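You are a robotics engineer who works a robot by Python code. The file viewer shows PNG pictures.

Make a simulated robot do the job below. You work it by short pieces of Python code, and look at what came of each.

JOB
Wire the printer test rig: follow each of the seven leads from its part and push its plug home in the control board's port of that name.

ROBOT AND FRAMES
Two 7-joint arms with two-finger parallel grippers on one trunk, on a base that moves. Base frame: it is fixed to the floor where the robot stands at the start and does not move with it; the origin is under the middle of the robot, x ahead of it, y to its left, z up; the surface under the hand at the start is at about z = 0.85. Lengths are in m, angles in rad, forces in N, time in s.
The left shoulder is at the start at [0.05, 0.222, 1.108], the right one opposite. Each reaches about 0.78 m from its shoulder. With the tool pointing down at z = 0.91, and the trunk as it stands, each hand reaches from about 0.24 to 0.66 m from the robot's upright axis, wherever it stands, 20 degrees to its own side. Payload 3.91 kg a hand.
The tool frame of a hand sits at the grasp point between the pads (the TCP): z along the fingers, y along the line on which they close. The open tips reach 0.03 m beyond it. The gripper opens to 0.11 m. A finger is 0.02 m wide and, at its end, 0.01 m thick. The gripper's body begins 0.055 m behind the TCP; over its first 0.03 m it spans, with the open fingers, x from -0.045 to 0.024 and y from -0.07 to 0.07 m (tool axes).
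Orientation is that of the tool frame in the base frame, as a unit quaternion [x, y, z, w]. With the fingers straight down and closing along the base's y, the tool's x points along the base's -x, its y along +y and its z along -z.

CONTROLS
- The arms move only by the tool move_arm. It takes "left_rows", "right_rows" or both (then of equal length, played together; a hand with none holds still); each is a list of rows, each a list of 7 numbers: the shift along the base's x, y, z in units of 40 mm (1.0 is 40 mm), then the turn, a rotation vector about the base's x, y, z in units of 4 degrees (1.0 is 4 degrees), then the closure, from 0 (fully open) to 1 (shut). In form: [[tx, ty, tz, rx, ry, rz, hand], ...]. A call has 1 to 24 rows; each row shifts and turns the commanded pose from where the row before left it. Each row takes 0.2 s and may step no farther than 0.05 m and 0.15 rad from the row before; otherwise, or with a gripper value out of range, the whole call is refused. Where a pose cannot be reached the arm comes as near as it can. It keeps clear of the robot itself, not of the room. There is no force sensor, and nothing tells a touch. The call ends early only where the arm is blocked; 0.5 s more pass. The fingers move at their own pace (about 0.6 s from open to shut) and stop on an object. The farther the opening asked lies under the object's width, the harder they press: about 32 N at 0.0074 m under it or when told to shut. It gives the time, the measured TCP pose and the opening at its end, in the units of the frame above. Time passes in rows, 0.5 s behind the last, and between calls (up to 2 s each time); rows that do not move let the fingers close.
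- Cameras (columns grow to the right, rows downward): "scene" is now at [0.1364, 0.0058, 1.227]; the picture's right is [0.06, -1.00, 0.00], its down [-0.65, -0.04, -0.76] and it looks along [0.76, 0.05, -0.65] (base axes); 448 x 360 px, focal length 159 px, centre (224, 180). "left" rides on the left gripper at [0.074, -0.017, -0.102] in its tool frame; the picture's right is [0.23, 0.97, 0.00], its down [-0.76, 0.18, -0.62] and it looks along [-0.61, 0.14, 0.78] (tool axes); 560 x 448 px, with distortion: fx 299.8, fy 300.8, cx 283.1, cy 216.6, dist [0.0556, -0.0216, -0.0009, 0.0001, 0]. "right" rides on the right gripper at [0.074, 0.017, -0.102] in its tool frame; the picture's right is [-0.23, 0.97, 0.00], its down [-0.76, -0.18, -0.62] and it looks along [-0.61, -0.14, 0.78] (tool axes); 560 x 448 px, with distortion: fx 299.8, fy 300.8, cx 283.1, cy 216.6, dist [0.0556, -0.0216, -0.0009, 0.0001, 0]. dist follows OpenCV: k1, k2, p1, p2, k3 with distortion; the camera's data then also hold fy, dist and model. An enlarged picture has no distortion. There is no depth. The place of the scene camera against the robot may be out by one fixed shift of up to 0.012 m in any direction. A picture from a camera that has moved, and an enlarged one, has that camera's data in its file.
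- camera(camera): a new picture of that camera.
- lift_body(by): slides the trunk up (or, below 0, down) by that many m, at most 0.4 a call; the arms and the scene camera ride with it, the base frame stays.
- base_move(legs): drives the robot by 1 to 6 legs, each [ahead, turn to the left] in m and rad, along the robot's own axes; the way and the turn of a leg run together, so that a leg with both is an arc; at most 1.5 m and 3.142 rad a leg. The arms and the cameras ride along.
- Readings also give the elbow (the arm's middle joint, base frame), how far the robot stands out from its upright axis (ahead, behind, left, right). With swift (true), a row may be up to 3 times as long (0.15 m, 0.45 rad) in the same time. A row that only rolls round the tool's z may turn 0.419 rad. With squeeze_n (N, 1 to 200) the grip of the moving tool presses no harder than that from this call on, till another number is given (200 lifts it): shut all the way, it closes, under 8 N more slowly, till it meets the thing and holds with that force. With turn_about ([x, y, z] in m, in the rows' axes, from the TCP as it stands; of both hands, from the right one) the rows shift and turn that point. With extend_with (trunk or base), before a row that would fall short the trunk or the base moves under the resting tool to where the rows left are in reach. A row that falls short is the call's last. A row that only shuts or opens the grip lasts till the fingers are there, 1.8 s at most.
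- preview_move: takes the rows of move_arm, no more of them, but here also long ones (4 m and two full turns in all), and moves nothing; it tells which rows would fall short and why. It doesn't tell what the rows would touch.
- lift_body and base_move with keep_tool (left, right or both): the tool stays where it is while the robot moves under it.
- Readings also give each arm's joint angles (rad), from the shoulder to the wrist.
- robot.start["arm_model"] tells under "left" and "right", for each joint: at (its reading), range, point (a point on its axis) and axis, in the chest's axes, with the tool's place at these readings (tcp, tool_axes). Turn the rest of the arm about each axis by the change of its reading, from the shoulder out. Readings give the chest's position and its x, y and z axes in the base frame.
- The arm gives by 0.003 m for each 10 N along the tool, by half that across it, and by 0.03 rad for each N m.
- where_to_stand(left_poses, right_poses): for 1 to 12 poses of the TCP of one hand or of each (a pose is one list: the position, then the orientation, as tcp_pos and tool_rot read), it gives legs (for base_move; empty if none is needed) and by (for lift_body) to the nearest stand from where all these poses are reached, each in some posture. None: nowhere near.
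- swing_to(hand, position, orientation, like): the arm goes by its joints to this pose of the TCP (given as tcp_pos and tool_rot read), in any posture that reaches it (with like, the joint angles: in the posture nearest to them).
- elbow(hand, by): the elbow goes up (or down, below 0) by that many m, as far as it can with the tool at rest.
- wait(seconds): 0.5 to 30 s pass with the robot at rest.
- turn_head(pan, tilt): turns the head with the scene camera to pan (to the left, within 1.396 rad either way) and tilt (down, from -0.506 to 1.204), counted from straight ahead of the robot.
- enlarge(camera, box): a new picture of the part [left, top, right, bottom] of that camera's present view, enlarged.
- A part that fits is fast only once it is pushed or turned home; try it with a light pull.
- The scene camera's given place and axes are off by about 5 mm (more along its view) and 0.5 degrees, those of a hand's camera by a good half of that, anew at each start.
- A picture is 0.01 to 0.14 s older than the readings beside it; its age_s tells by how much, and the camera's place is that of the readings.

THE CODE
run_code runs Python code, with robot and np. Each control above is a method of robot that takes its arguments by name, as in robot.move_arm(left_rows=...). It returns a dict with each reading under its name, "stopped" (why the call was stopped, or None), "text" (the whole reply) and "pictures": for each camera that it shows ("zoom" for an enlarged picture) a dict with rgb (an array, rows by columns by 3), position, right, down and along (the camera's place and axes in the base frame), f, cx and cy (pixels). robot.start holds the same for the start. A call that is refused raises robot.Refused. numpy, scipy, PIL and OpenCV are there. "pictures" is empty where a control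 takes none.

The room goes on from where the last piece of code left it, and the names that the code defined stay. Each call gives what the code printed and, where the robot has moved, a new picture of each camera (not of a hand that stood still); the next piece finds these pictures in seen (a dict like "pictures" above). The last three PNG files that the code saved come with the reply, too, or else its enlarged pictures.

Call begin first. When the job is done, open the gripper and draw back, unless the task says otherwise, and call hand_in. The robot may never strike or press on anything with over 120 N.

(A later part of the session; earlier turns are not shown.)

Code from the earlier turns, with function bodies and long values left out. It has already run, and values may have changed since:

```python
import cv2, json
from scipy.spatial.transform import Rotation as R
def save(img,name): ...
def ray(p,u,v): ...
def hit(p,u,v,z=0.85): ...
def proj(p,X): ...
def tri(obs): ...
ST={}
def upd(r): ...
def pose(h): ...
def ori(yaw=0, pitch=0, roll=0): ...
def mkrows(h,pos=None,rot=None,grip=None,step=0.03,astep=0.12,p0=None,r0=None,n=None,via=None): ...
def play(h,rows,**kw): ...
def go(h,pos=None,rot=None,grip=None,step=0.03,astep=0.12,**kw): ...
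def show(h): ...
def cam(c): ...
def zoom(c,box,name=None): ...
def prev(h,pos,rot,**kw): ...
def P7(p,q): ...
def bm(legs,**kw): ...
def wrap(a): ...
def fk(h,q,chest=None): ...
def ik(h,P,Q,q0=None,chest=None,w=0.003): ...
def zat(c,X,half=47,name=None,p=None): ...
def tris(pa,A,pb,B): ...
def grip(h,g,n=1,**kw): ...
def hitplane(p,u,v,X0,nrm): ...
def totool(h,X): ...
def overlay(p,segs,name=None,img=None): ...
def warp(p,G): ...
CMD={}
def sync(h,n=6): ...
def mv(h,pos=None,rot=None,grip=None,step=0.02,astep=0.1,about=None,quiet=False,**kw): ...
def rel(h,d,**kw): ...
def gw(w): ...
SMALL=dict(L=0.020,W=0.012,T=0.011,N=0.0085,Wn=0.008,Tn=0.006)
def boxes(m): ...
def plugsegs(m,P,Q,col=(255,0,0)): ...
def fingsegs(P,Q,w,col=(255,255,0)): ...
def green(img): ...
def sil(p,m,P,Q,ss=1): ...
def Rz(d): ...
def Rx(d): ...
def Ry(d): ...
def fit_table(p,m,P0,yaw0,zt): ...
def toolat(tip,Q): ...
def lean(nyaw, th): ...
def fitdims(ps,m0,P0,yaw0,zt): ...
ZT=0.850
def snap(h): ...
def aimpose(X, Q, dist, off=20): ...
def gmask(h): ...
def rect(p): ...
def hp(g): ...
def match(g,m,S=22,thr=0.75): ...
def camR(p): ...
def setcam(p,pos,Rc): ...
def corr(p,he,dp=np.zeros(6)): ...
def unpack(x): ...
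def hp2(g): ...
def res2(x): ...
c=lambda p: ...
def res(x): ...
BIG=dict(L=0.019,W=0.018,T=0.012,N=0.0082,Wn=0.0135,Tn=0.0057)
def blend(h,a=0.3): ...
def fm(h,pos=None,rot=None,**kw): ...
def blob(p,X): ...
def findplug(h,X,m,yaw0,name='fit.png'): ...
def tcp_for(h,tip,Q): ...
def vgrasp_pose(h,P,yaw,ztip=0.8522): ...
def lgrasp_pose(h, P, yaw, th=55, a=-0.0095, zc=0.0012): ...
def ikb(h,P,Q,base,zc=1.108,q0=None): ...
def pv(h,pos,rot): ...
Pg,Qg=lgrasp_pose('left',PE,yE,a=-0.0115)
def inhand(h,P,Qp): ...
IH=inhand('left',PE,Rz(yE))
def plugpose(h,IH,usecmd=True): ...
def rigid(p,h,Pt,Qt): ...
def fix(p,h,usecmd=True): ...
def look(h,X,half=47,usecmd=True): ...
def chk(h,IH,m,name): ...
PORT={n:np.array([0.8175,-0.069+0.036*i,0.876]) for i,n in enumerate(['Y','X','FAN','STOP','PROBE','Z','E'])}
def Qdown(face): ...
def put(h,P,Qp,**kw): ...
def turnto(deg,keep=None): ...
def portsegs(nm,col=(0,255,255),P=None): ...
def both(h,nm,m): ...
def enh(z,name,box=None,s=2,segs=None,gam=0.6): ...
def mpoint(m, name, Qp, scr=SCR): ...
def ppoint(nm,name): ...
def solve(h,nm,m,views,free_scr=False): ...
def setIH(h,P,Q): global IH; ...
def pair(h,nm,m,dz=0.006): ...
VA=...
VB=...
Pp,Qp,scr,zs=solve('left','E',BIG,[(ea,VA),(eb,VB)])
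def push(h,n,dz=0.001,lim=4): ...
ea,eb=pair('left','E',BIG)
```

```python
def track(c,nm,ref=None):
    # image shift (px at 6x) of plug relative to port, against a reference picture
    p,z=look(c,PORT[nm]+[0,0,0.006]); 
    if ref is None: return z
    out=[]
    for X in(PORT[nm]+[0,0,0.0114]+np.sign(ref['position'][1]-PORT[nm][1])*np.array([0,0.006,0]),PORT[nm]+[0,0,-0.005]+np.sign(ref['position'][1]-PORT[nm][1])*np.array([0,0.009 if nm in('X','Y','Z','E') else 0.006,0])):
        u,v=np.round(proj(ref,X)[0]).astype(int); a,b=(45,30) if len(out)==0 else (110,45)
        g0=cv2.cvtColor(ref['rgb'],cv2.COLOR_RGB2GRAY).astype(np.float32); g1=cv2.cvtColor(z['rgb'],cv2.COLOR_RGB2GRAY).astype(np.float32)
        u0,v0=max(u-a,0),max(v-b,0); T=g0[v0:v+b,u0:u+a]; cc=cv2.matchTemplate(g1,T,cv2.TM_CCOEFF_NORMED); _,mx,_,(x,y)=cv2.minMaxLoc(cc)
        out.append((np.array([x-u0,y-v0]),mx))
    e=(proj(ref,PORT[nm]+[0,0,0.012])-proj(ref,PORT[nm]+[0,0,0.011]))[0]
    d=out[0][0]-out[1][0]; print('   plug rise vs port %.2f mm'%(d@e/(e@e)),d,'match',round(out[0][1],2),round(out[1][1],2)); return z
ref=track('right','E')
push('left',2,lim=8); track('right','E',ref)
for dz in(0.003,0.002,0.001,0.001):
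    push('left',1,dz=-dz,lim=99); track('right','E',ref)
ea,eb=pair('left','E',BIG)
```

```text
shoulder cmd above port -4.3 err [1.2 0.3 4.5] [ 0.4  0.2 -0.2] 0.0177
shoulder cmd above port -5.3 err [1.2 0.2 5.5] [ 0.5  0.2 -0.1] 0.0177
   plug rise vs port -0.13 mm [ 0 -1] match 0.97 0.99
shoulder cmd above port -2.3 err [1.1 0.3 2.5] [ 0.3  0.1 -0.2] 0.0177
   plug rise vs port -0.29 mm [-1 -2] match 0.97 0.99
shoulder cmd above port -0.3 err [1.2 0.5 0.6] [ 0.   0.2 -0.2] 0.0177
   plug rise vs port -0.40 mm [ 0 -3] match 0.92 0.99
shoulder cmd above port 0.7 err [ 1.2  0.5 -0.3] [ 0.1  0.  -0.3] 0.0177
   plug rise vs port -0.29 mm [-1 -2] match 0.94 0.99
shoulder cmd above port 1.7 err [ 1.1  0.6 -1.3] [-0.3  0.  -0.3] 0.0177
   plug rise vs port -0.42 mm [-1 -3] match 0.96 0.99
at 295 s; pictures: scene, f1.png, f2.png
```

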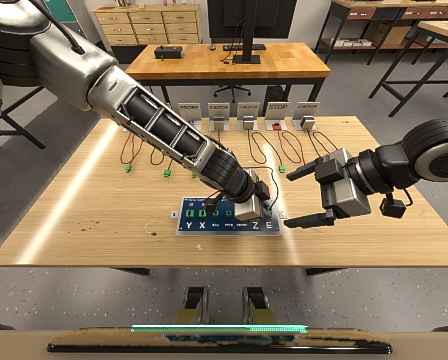

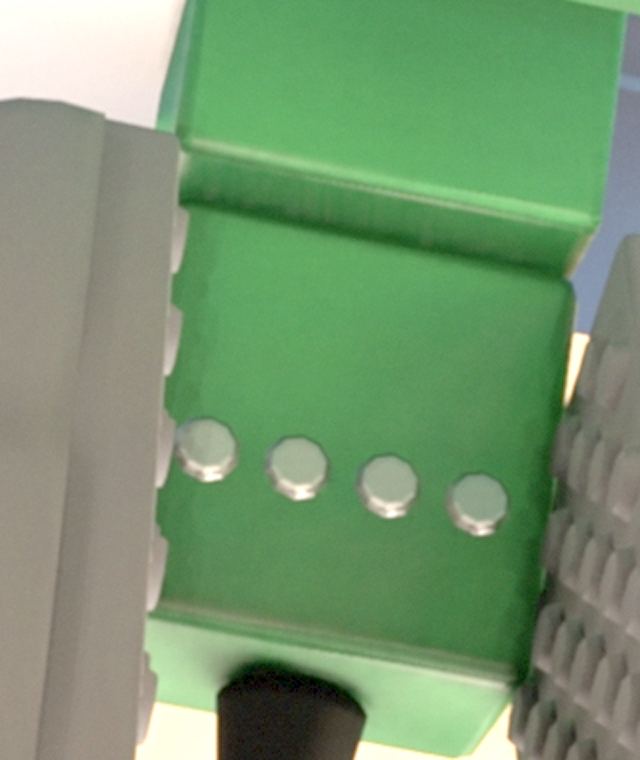

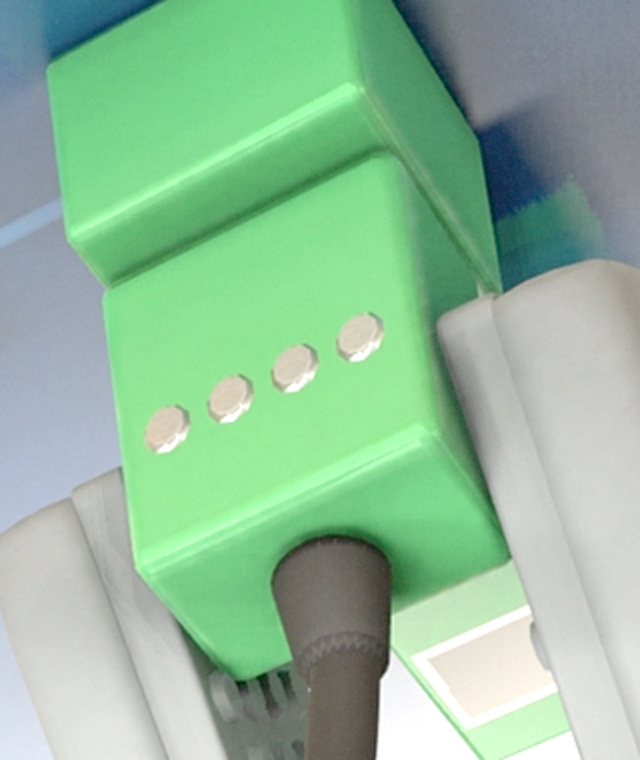

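```python
push('left',1,dz=0.003,lim=99); push('left',1,dz=-0.001,lim=99)
grip('left',gw(0.032)); track('right','E',ref)
tz=CMD['left'][1].apply([0,0,1])
rel('left',-tz*0.02+[0,-0.005,0],step=0.008); rel('left',-tz*0.04,step=0.015); blend('left')
track('right','E',ref)
ea,eb=pair('left','E',BIG)
```

```text
shoulder cmd above port -1.3 err [1.2 0.5 1.7] [-0.   0.1 -0.2] 0.0177
shoulder cmd above port -0.3 err [1.2 0.5 0.7] [ 0.1  0.  -0.3] 0.0177
   plug rise vs port -0.27 mm [ 0 -2] match 0.94 0.99
left cmd [0.8164 0.1105 0.9218] err mm [ 0.7 -0.2 -0.2] deg [-0.   0.1 -0.2] w 0.0317 j [ 1.87  0.12 -2.28  2.03  1.09 -0.26  0.64]
left cmd [0.8161 0.0872 0.9543] err mm [ 0.  -1.1  0.2] deg [-0.1  0.2 -0.2] w 0.0317 j [ 2.05  0.15 -2.34  2.12  1.21 -0.17  0.59]
   plug rise vs port -0.15 mm [-1 -1] match 0.93 0.98
at 299 s; pictures: scene, left, f1.png, f2.png
```

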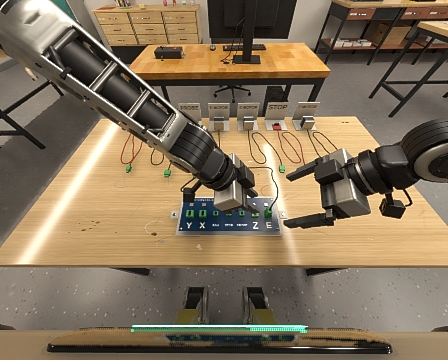

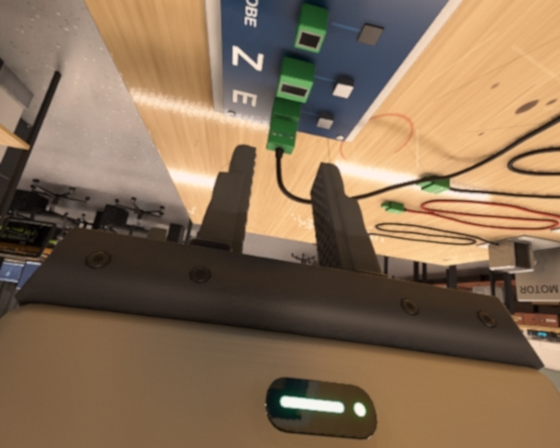

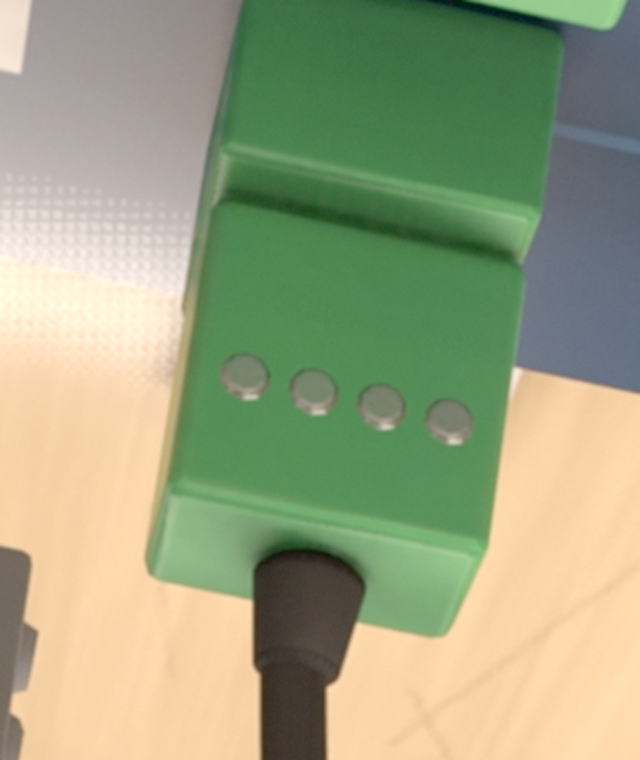

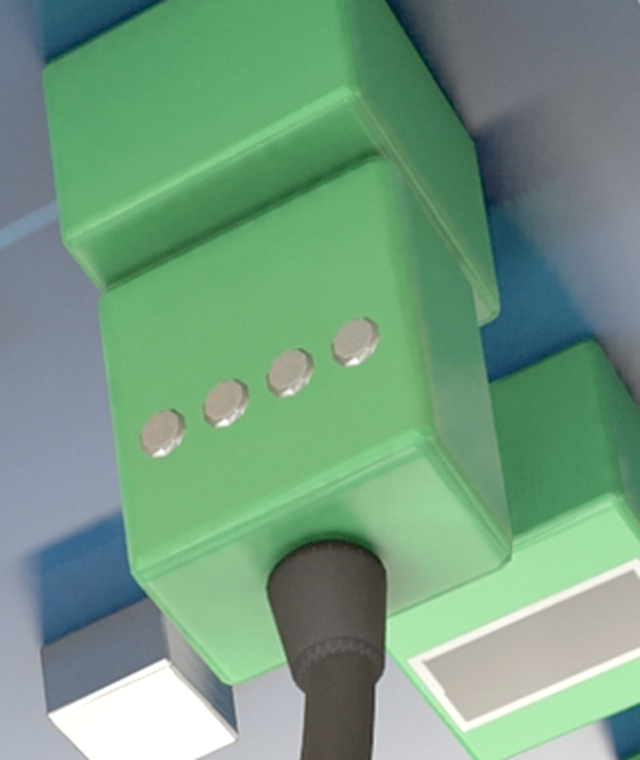

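```python
def park(h):
    sg=1 if h=='right' else -1
    P=CMD[h][0].copy()
    if P[2]<1.03: fm(h,[P[0],P[1]+sg*0.02,1.04],quiet=True)
    fm(h,[0.78,0.03+sg*0.28,1.09],ori(180+sg*25,10),step=0.03,astep=0.12)
park('right')
fm('left',[0.80,0.03,1.03],quiet=True); fm('left',[0.72,-0.15,1.05],ori(190,-10),step=0.03)
def stand(deg,keep=None):
    r=turnto(deg,keep); upd(robot.turn_head(pan=float(np.radians(180-deg)),tilt=0.9)); sync('left',4); sync('right',4)
stand(145)
SMALL=dict(L=0.019,W=0.012,T=0.012,N=0.0082,Wn=0.0075,Tn=0.0057)
Pg,Qg=lgrasp_pose('left',[0.67,-0.072,0.856],0,a=-0.0115)
pv('left',Pg+[0,0,0.06],Qg)
fm('left',Pg+[0,0,0.06],Qg,grip=gw(0.032))
fm('left',Pg+[-0.012,0,0.022],Qg)
def findplug(h,X,m,yaw0,name='fit.png'):
    p=fix(cam(h),h); C=blob(p,X); p,z=look(h,C)
    best=None
    for y0 in(yaw0-20,yaw0,yaw0+20):
        o=fit_table(z,m,C+Rz(y0).apply([0.0065,0,0]),y0,ZT)
        if best is None or o[2]<best[2]: best=o
    P,yaw,e=best; print('plug',P,round(yaw,1),'misfit',round(e,3),'meas-cmd',((z['Pmeas']-CMD[h][0])*1000).round(1))
    overlay(z,plugsegs(m,P,Rz(yaw))+fingsegs(*z['tool'],z['w']),name); return P,yaw
PP,yP=findplug('left',[0.663,-0.072,0.857],SMALL,0,'f2.png')
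zs=zoom('scene',[100,120,300,250],'f1.png')
```

```text
right cmd [0.78 0.31 1.09] err mm [-1.3 -0.2 -0.4] deg [-0.  -0.1 -0.4] w 0.11 j [ 1.68  1.35 -1.34  2.25  1.72 -1.66  0.49]
!! ['left hand out of reach, approached as far as the arm can: row 7 (row 7: joint 3, 7 at its end (1 is at the shoulder); short by 0.003 m and 0.035 rad)']
left cmd [ 0.72 -0.15  1.05] err mm [ 51.3 116.5 -12.3] deg [ 21.8  25.5 -61.6] w 0.0317 j [ 2.52  0.33 -2.57  2.18 -0.56  0.4   2.99]
Traceback (most recent call last):
  File "code56", line 8, in <module>
    fm('left',[0.80,0.03,1.03],quiet=True); fm('left',[0.72,-0.15,1.05],ori(190,-10),step=0.03)
                                            ~~^^^^^^^^^^^^^^^^^^^^^^^^^^^^^^^^^^^^^^^^^^^^^^^^^
  File "code33", line 6, in fm
    r=mv(h,pos,rot,**kw); blend(h); return r
  File "code24", line 24, in mv
    if bad: raise RuntimeError('move fell short')
            ^^^^^^^^^^^^^^^^^^^^^^^^^^^^^^^^^^^^^
RuntimeError: move fell short
at 305 s; pictures: scene, right, left
```

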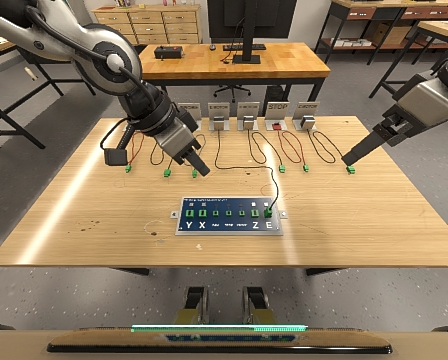

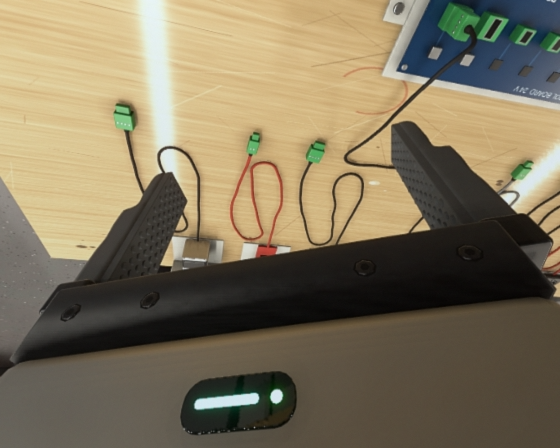

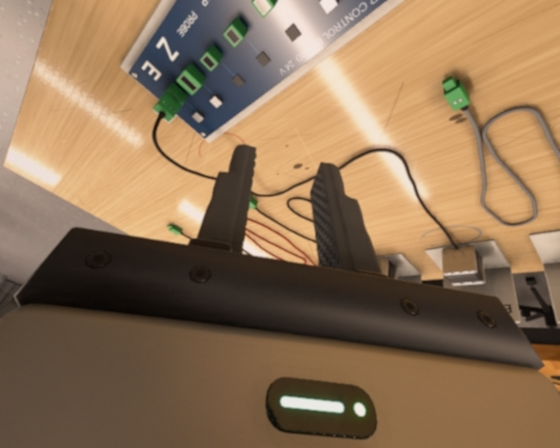

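```python
def swing(h,P,Q,like):
    r=upd(robot.swing_to(hand=h,position=list(map(float,P)),orientation=list(map(float,Q.as_quat())),like=list(map(float,like)))); show(h); CMD[h]=(np.array(P,float),Q); blend(h)
swing('left',[0.72,-0.17,1.12],ori(180,0),[1.8,0.9,-1.45,1.9,1.8,-1.7,1.0])
def stand(deg,keep=None):
    r=turnto(deg,keep); upd(robot.turn_head(pan=float(np.radians(180-deg)),tilt=0.9)); sync('left',4); sync('right',4)
stand(145)
SMALL=dict(L=0.019,W=0.012,T=0.012,N=0.0082,Wn=0.0075,Tn=0.0057)
Pg,Qg=lgrasp_pose('left',[0.67,-0.072,0.856],0,a=-0.0115)
pv('left',Pg+[0,0,0.06],Qg)
fm('left',Pg+[0,0,0.06],Qg,grip=gw(0.032))
fm('left',Pg+[-0.012,0,0.022],Qg)
def findplug(h,X,m,yaw0,name='fit.png'):
    p=fix(cam(h),h); C=blob(p,X); p,z=look(h,C)
    best=None
    for y0 in(yaw0-20,yaw0,yaw0+20):
        o=fit_table(z,m,C+Rz(y0).apply([0.0065,0,0]),y0,ZT)
        if best is None or o[2]<best[2]: best=o
    P,yaw,e=best; print('plug',P,round(yaw,1),'misfit',round(e,3),'meas-cmd',((z['Pmeas']-CMD[h][0])*1000).round(1))
    overlay(z,plugsegs(m,P,Rz(yaw))+fingsegs(*z['tool'],z['w']),name); return P,yaw
PP,yP=findplug('left',[0.663,-0.072,0.857],SMALL,0,'f2.png')
zs=zoom('scene',[100,120,300,250],'f1.png')
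```

```text
left [ 0.7219 -0.1705  1.1189] [ 1.    -0.001  0.001  0.001] w 0.0317 j [1.812, 0.855, -1.457, 1.888, 1.817, -1.799, 1.066]
base [1.1201, 0.0273, 2.529]
sync left [0.6798 0.0997 1.1208] [0.6016 0.3841 0.4093]
sync right [1.0061 0.4569 1.0899] [0.5123 0.4416 0.8732]
preview: every row is in reach
left cmd [ 0.6401 -0.0717  0.9367] err mm [-0.4 -1.3 -0.3] deg [-0.  -0.4 -0.2] w 0.0317 j [ 1.34  1.1  -1.71  1.28  2.24 -1.92  0.78]
left cmd [ 0.6281 -0.0717  0.8987] err mm [-0.7 -0.7 -0.3] deg [-0.  -0.2 -0.2] w 0.0317 j [ 1.26  1.02 -1.72  1.12  2.21 -1.89  0.68]
plug [ 0.6737 -0.075   0.856 ] 3.8 misfit 0.09 meas-cmd [-0.5  0.  -0.5]
at 321 s; pictures: scene, right, left, f2.png, f1.png
```

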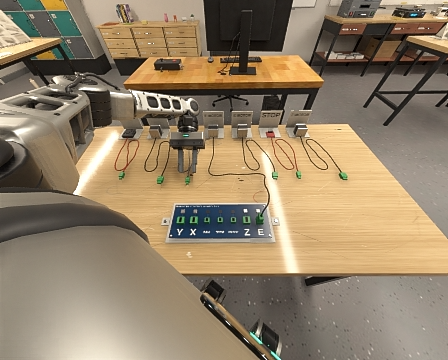

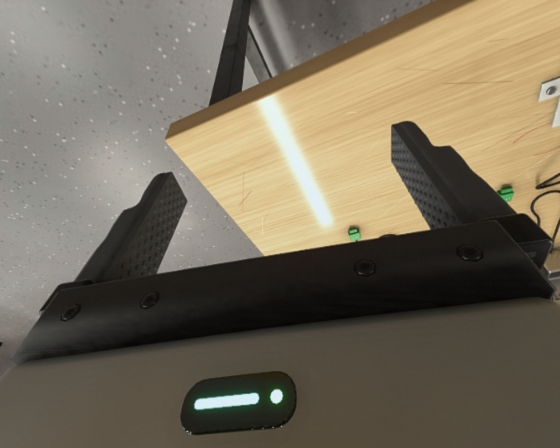

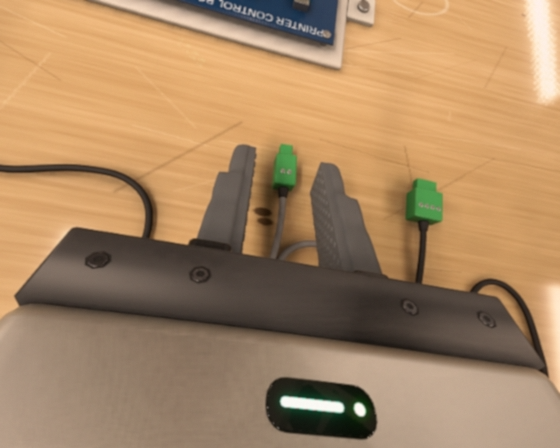

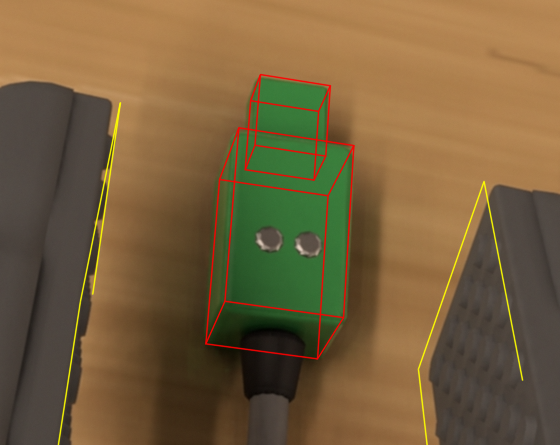

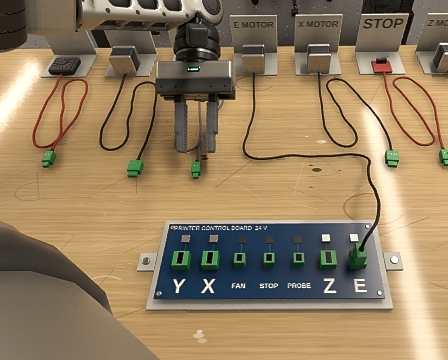

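```python
def grab(h,P,yaw,m,a=-0.0113,th=55):
    global IH
    Pg,Qg=lgrasp_pose(h,P,yaw,th=th,a=a,zc=0.001)
    mv(h,Pg+[0,0,0.008],Qg,step=0.008); mv(h,Pg,Qg,step=0.004)
    grip(h,1.0); print('width',ST[h+'_width'])
    IH=(np.array([0.0004,0.0,0.0353]),R.from_euler('xyz',[180,-th,0],degrees=True))
    Pt,Qt=CMD[h]; Ph=Qt.inv().apply(np.array(P)-Pt); Ph[1]=0; IH=(Ph,Qt.inv()*Rz(yaw)); print('IH',IH[0])
    rel(h,[0,0,0.04],step=0.01)
    chk(h,IH,m,'f1.png')
grab('left',PP,yP,SMALL)
```

```text
left cmd [ 0.6441 -0.0766  0.8845] err mm [ 0.3 -0.1  0.9] deg [-0.   0.1  0.2] w 0.0317 j [ 1.22  1.08 -1.71  1.2   2.24 -1.8   0.73]
left cmd [ 0.6441 -0.0766  0.8765] err mm [ 0.1  0.8 -1.1] deg [ 0.1 -0.1  0.3] w 0.0317 j [ 1.2   1.06 -1.71  1.18  2.23 -1.79  0.71]
width 0.0118
IH [0.0003 0.     0.0361]
left cmd [ 0.6441 -0.0766  0.9165] err mm [-0.8  0.9 -0.5] deg [0.  0.1 0.1] w 0.0118 j [ 1.27  1.12 -1.67  1.27  2.24 -1.85  0.8 ]
at 325 s; pictures: scene, left, f1.png
```

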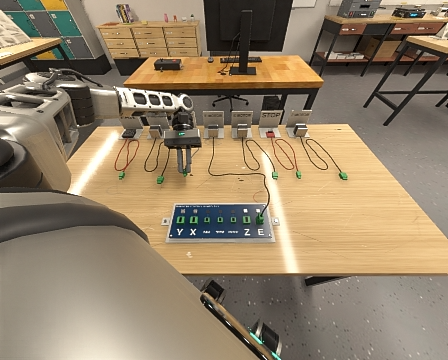

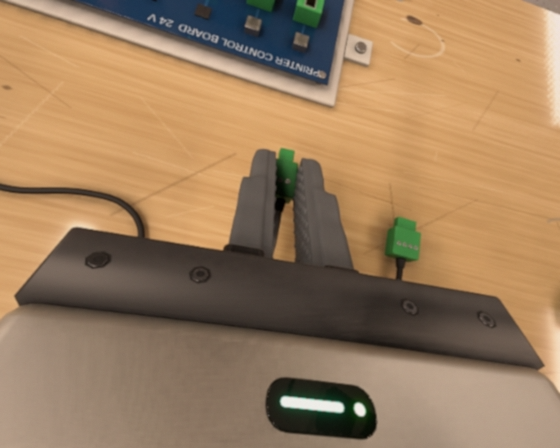

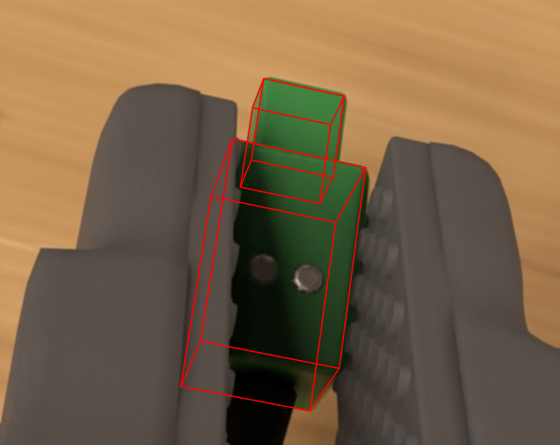

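```python
put('left',[0.73,-0.05,0.92],Rz(0)*Ry(50),astep=0.08)
stand(180,'left')
def trunk(zc,keep):
    r=upd(robot.lift_body(by=float(zc-ST['chest position'][2]),**({'keep_tool':keep} if keep else {}))); print('chest',ST['chest position'])
trunk(1.12,'both'); sync('left',4); sync('right',4)
put('left',[0.78,0.0,0.93],Qdown(-50),astep=0.08)
put('left',PORT['PROBE']+[0,0,0.03],Qdown(-90),astep=0.08); blend('left')
def viewer(o,nm,yaw,pit,dist=0.23,off=10):
    Q=ori(yaw,pit); P=aimpose(PORT[nm]+[0,0,0.005],Q,dist,off); q,e=ik(o,P,Q); print('viewer',P,'tips',P+Q.apply([0,0,0.03]),q,round(e,4)); return P,Q
P,Q=viewer('right','PROBE',255,30)
fm('right',P+[0.0,0.05,0.04],Q); fm('right',P,Q)
put('left',PORT['PROBE']+[0,0,0.0082+0.003],Qdown(-90),step=0.008); blend('left')
ea,eb=pair('left','PROBE',SMALL)
```

```text
left cmd [ 0.7266 -0.05    0.9559] err mm [-0.6  0.8 -0.7] deg [ 0.6 -0.   0.3] w 0.0118 j [ 1.42  1.46 -1.57  2.36  1.53 -1.47  1.51]
base [1.124, 0.0301, 3.144]
sync left [ 0.7267 -0.0491  0.9557] [0.4969 0.37   0.6057]
sync right [0.7809 0.3102 1.0905] [0.2165 0.5262 0.9909]
chest [1.1246, 0.0275, 1.1219]
sync left [ 0.7264 -0.0495  0.955 ] [0.433  0.6021 1.0473]
sync right [0.7802 0.3105 1.0905] [0.4031 0.618  0.618 ]
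left cmd [ 0.7932 -0.0157  0.9597] err mm [-0.2 -0.9 -0.7] deg [0.2 0.1 0.1] w 0.0117 j [ 1.49  0.78 -1.52  2.47  1.06 -1.2   0.9 ]
left cmd [0.8175 0.0545 0.9357] err mm [ 1.6 -0.1 -0.7] deg [ 0.2 -0.  -0. ] w 0.0117 j [ 1.48  0.6  -1.6   2.23  1.42 -0.95  0.09]
viewer [0.826  0.1066 1.0059] tips [0.8221 0.0922 0.9799] [ 1.5369  0.9388 -1.3016  2.4528  1.633  -1.228   0.2252] 0.0
right cmd [0.826  0.1566 1.0459] err mm [ 1.1 -0.6 -1. ] deg [ 0.5 -0.1  0.1] w 0.11 j [ 1.61  1.14 -1.22  2.44  1.87 -1.29  0.03]
right cmd [0.826  0.1066 1.0059] err mm [-0.1 -1.6  0. ] deg [-0.2  0.2 -0.3] w 0.11 j [ 1.53  0.94 -1.32  2.46  1.61 -1.21  0.23]
left cmd [0.8175 0.0545 0.9169] err mm [-1.1 -0.2 -0.4] deg [ 0.2 -0.2  0.1] w 0.0117 j [ 1.43  0.6  -1.63  2.22  1.35 -0.92  0.08]
at 355 s; pictures: scene, right, left, f1.png, f2.png
```

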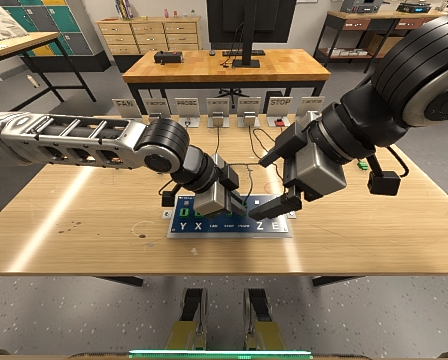

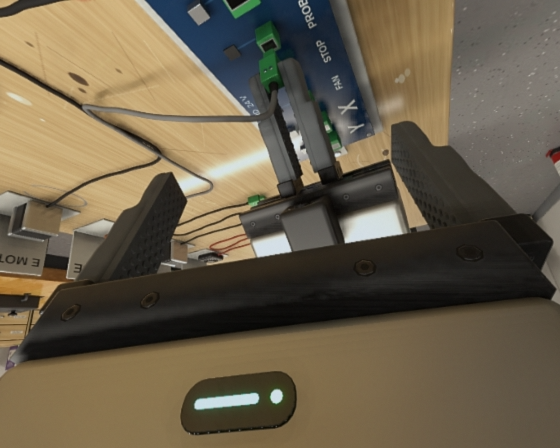

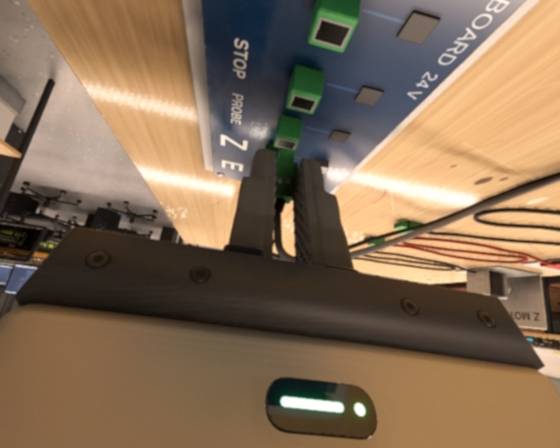

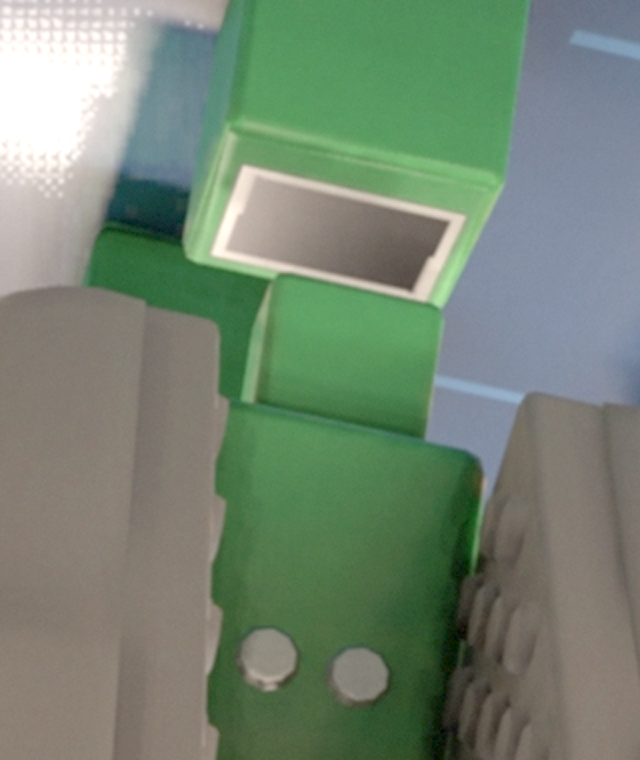

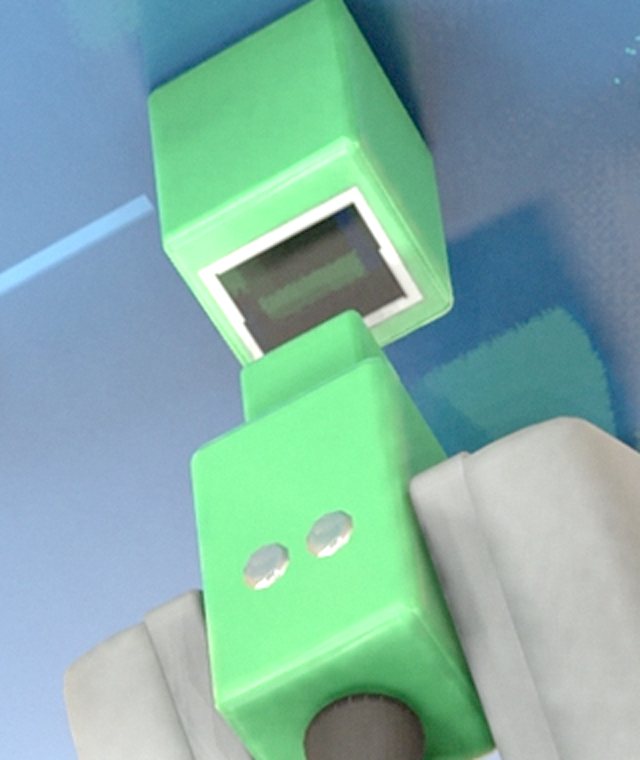

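```python
VA={'p+-':(243,164),'p--':(467,215),'p-+':(426,302),'p++':(210,255),'n+-':(276,272),'n--':(444,307),'f--':(483,455),'s2-':(268,655),'s1-':(359,673)}
VB={'p-+':(198,272),'p++':(357,185),'p+-':(425,297),'n-+':(239,369),'n++':(356,308),'f-+':(190,455),'f++':(378,353),'r++':(412,603),'r-+':(215,706),'s1+':(266,564),'s2+':(329,531)}
Pp,Qp,scr,zs=solve('left','PROBE',SMALL,[(ea,VA),(eb,VB)])
setIH('left',Pp,Qp)
put('left',PORT['PROBE']+[0,0,SMALL['N']+0.0012],Qdown(-90),step=0.004)
ea,eb=pair('left','PROBE',SMALL)
```

```text
rms px 1.3 max 5.1 cam shifts [-0.4  0.5  1.2 -0.5 -0.7  0.6] 
nose tip - port (mm) [-0.84 -1.73  5.02] tilt deg [-0.83  0.26  0.44] sd [0.08 0.13 0.1  0.39 0.27 0.51]
IH [0.0003 0.0005 0.0334] [179.1593 -54.1021   0.5354]
left cmd [0.8177 0.0557 0.9127] err mm [-0.4  0.2  0.8] deg [-0.2  0.2  0. ] w 0.0117 j [ 1.42  0.6  -1.64  2.21  1.34 -0.9   0.07]
at 356 s; pictures: scene, left, f1.png, f2.png
```

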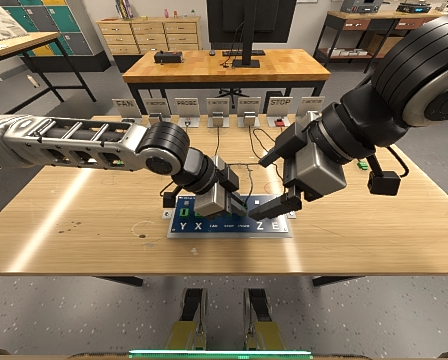

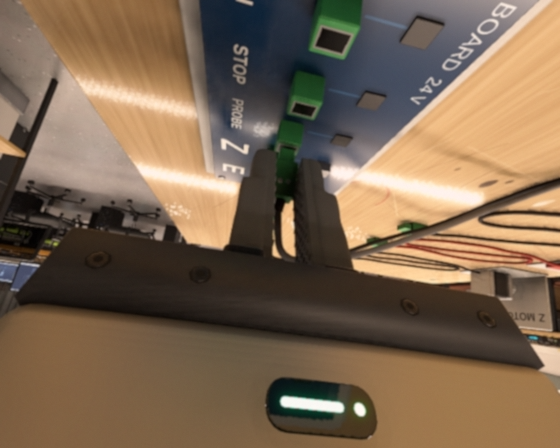

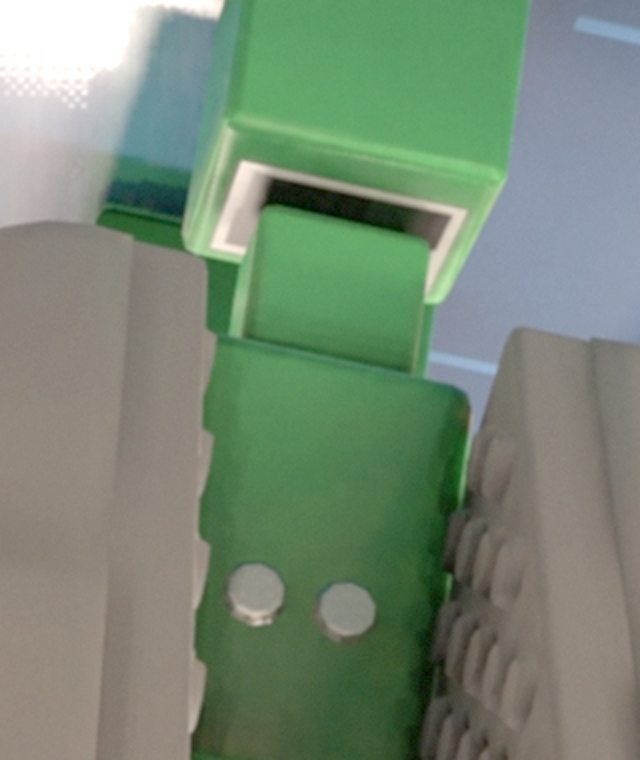

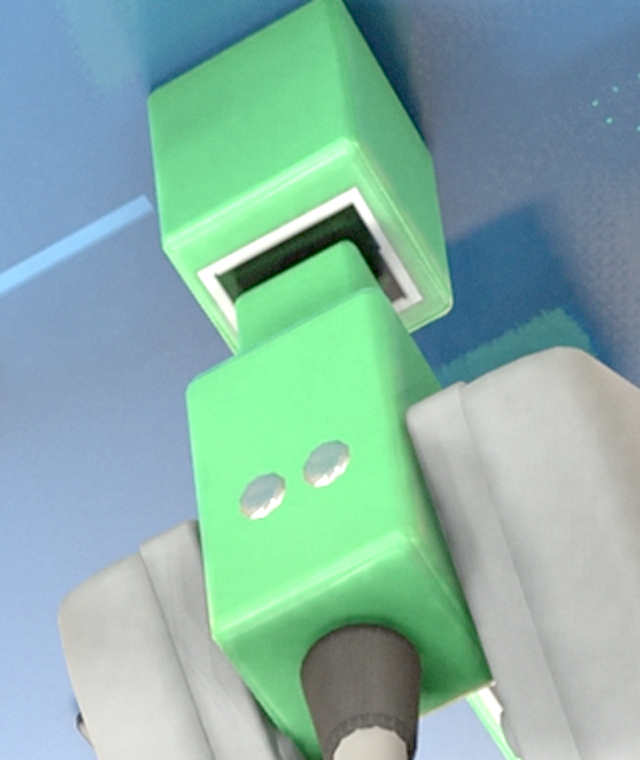

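```python
VA={'p+-':(243,160),'p--':(468,210),'p++':(210,250),'n+-':(263,204),'n--':(431,239),'f--':(471,389),'s2-':(255,591),'s1-':(346,608)}
VB={'p-+':(197,273),'p++':(356,186),'p+-':(424,298),'n-+':(235,296),'n++':(351,236),'f-+':(186,383),'f++':(373,283),'r++':(408,532),'r-+':(211,637),'s1+':(262,493),'s2+':(326,461)}
Pp,Qp,scr,zs=solve('left','PROBE',SMALL,[(ea,VA),(eb,VB)])
setIH('left',Pp,Qp)
put('left',PORT['PROBE']+[0,0,SMALL['N']+0.0005],Qdown(-90),step=0.004)
push('left',13,lim=5)
ea,eb=pair('left','PROBE',SMALL)
```

```text
rms px 1.6 max 5.0 cam shifts [-0.4  0.9  1.1 -0.5 -0.8  0.4] 
nose tip - port (mm) [ 0.03 -0.39  1.3 ] tilt deg [-0.27  0.12  0.23] sd [0.09 0.13 0.11 0.42 0.27 0.52]
IH [0.0006 0.0004 0.0332] [178.7733 -53.8345   0.7234]
left cmd [0.8175 0.0559 0.9118] err mm [-0.2  0.5 -0.1] deg [ 0.2 -0.2  0.1] w 0.0117 j [ 1.41  0.6  -1.64  2.21  1.35 -0.89  0.05]
shoulder cmd above port 7.7 err [-0.2  0.5  0.4] [ 0.1 -0.1  0.2] 0.0117
shoulder cmd above port 6.7 err [-1.6 -1.1  1.9] [ 0.1 -0.1  0.2] 0.0117
shoulder cmd above port 5.7 err [-1.3 -0.4  2. ] [ 0.2 -0.1  0.4] 0.0117
shoulder cmd above port 4.7 err [-1.3 -0.4  2.8] [ 0.2 -0.1  0.4] 0.0117
shoulder cmd above port 3.7 err [-1.1 -1.3  2.6] [0.2 0.2 0.4] 0.0117
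shoulder cmd above port 2.7 err [ 0.1 -0.2  2.8] [0.5 0.1 0.4] 0.0117
shoulder cmd above port 1.7 err [ 0.2 -0.1  3.3] [0.4 0.1 0.5] 0.0117
shoulder cmd above port 0.7 err [ 0.2 -0.2  4.3] [0.4 0.1 0.5] 0.0117
shoulder cmd above port -0.3 err [-0.8  0.3  5. ] [0.5 0.1 0.4] 0.0117
shoulder cmd above port -1.3 err [-0.8  0.3  5.8] [0.5 0.1 0.4] 0.0117
at 360 s; pictures: scene, left, f1.png, f2.png
```

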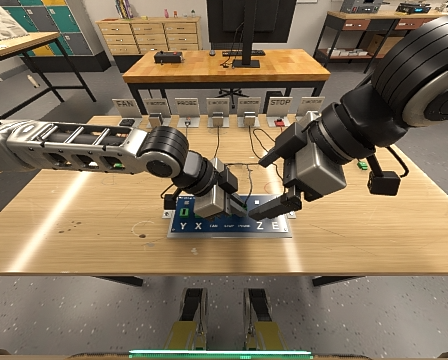

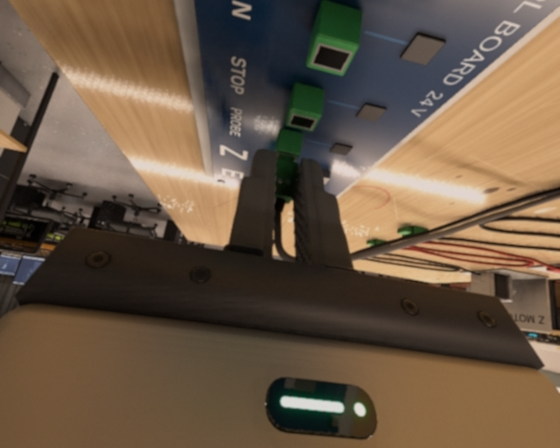

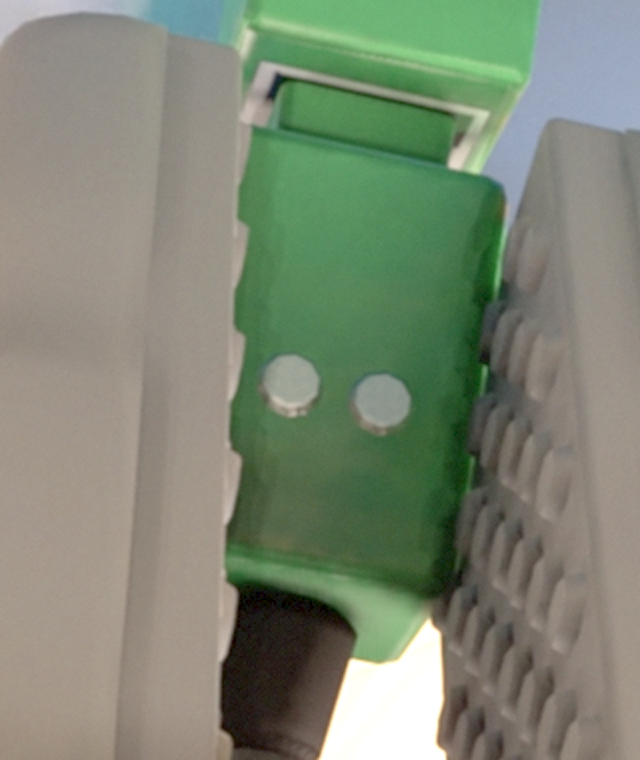

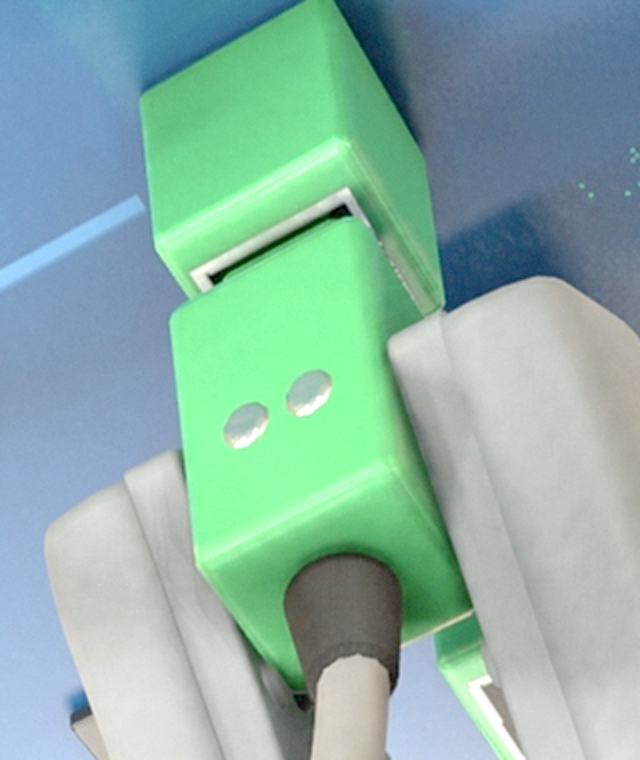

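```python
VA={'p+-':(262,61),'p--':(488,111),'p++':(238,122),'f--':(507,183),'s2-':(290,381),'s1-':(381,400)}
VA.pop('p++')
VB={'p-+':(189,272),'p++':(348,186),'f-+':(168,316),'f++':(352,212),'r++':(390,461),'r-+':(195,567),'s1+':(246,422),'s2+':(309,390)}
Pp,Qp,scr,zs=solve('left','PROBE',SMALL,[(ea,VA),(eb,VB)])
```

```text
rms px 1.4 max 3.6 cam shifts [-0.2 -0.4  6.6 -0.1 -1.   0.5] 
nose tip - port (mm) [-0.19 -0.35 -4.05] tilt deg [0.11 0.6  0.52] sd [0.12 0.21 0.13 0.64 0.41 0.56]
at 360 s; pictures: f1.png, f2.png
```

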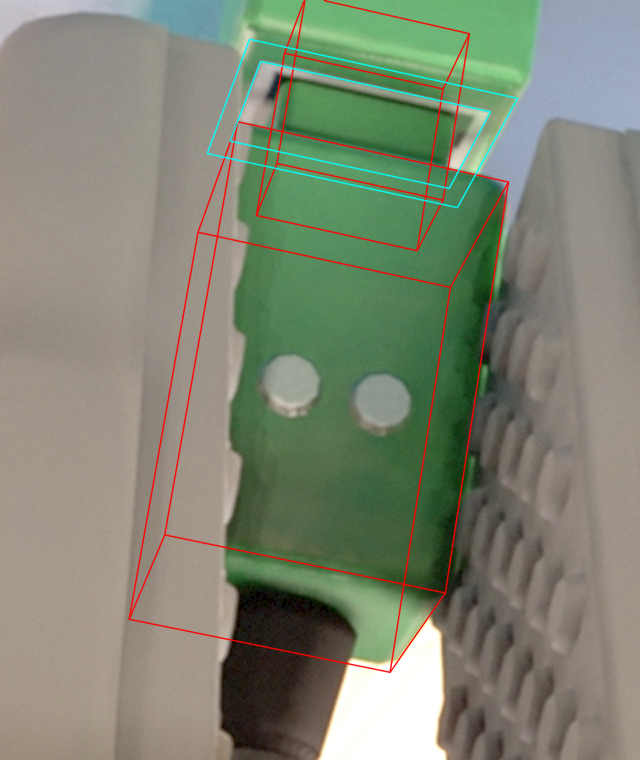

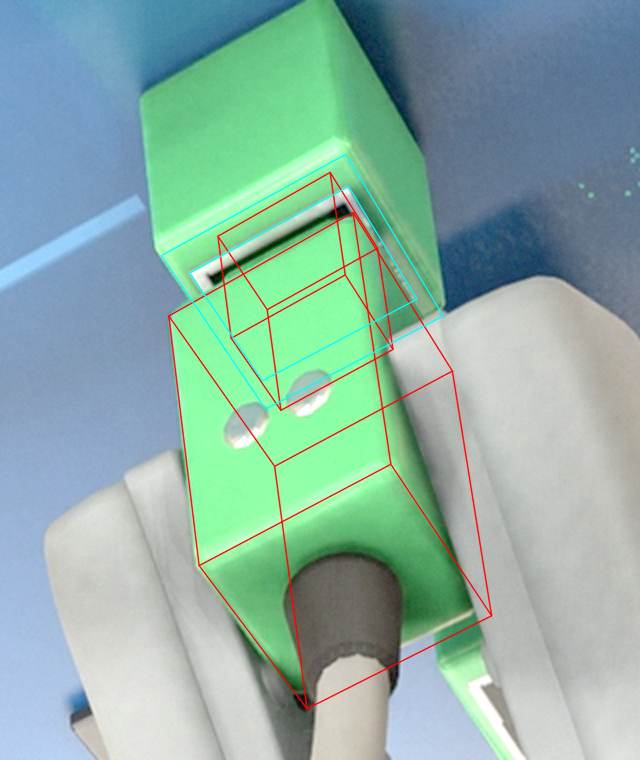

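```python
rel('left',[0.0002,0.0012,0])
push('left',5,lim=7.5)
ea,eb=pair('left','PROBE',SMALL)
```

```text
left cmd [0.8177 0.0571 0.9018] err mm [-0.9 -1.4  3.9] deg [0.2 0.1 0.3] w 0.0117 j [ 1.4   0.6  -1.65  2.21  1.32 -0.88  0.06]
shoulder cmd above port -2.3 err [-1.1 -1.8  3.7] [0.2 0.1 0.3] 0.0117
shoulder cmd above port -3.3 err [-0.4  0.3  3.3] [0.2 0.1 0.3] 0.0117
shoulder cmd above port -4.3 err [-0.5  0.3  4.3] [0.2 0.1 0.3] 0.0117
shoulder cmd above port -5.3 err [-0.5  0.2  5.2] [0.2 0.1 0.3] 0.0117
shoulder cmd above port -6.3 err [-0.4  0.1  6.2] [0.4 0.2 0.3] 0.0117
at 363 s; pictures: scene, left, f1.png, f2.png
```

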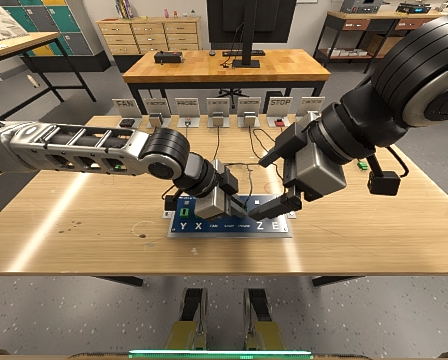

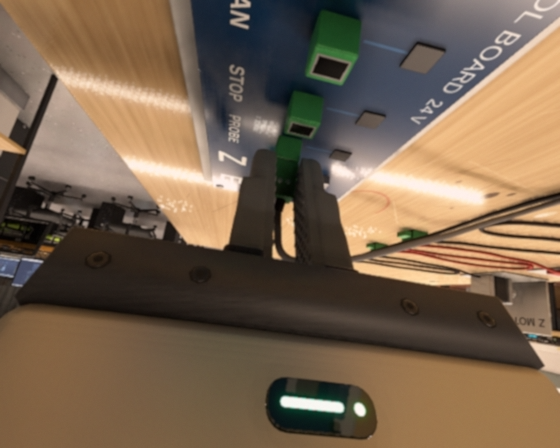

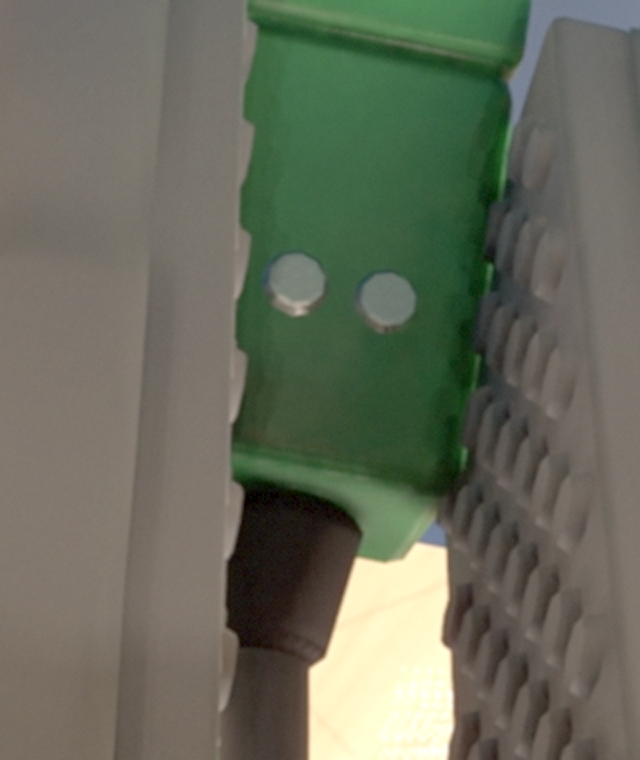

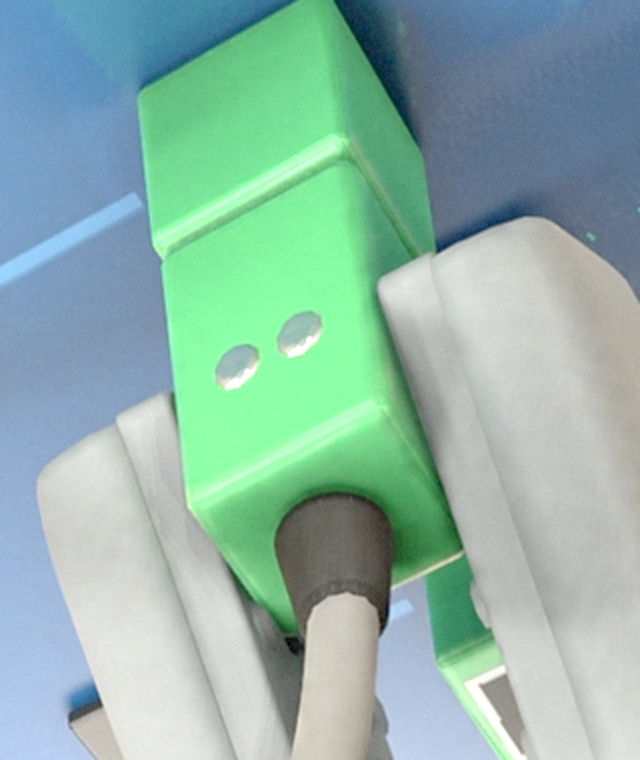

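```python
def shoulder(h): return CMD[h][0]+CMD[h][1].apply(IH[0])
def pulltest(h,nm):
    o='left' if h=='right' else 'right'
    ref=track(o,nm)
    put(h,PORT[nm]+[0,0,-0.001],CMD[h][1]*IH[1],quiet=True); track(o,nm,ref)
    push(h,1,dz=-0.0015,lim=99); push(h,1,dz=-0.0012,lim=99); track(o,nm,ref)
    return ref
def release(h,nm,m,ref):
    o='left' if h=='right' else 'right'
    push(h,1,dz=0.004,lim=99); push(h,1,dz=-0.002,lim=99)
    grip(h,gw(m['W']+0.012))
    tz=CMD[h][1].apply([0,0,1])
    rel(h,-tz*0.02,step=0.008,quiet=True); rel(h,-tz*0.03,step=0.015); blend(h)
    track(o,nm,ref)
ref=pulltest('left','PROBE')
release('left','PROBE',SMALL,ref)
ea,eb=pair('left','PROBE',SMALL)
```

```text
plug rise vs port 0.00 mm [0 0] match 0.96 0.99
shoulder cmd above port 0.5 err [-0.4  1.4 -0.6] [ 0.  -0.1  0.3] 0.0117
shoulder cmd above port 1.7 err [-0.3  1.5 -1.7] [-0.1  0.   0.3] 0.0117
   plug rise vs port -0.15 mm [ 0 -1] match 0.96 0.99
shoulder cmd above port -2.3 err [-0.3  1.4  2.3] [0.1 0.3 0.1] 0.0117
shoulder cmd above port -0.3 err [-0.3  1.4  0.3] [0.1 0.3 0.1] 0.0117
left cmd [0.8169 0.0264 0.9432] err mm [0.7 0.7 1.1] deg [0.1 0.3 0.1] w 0.0239 j [ 1.47  0.72 -1.57  2.28  1.48 -0.94 -0.02]
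   plug rise vs port 0.00 mm [0 0] match 0.99 0.96
at 367 s; pictures: scene, left, f1.png, f2.png
```

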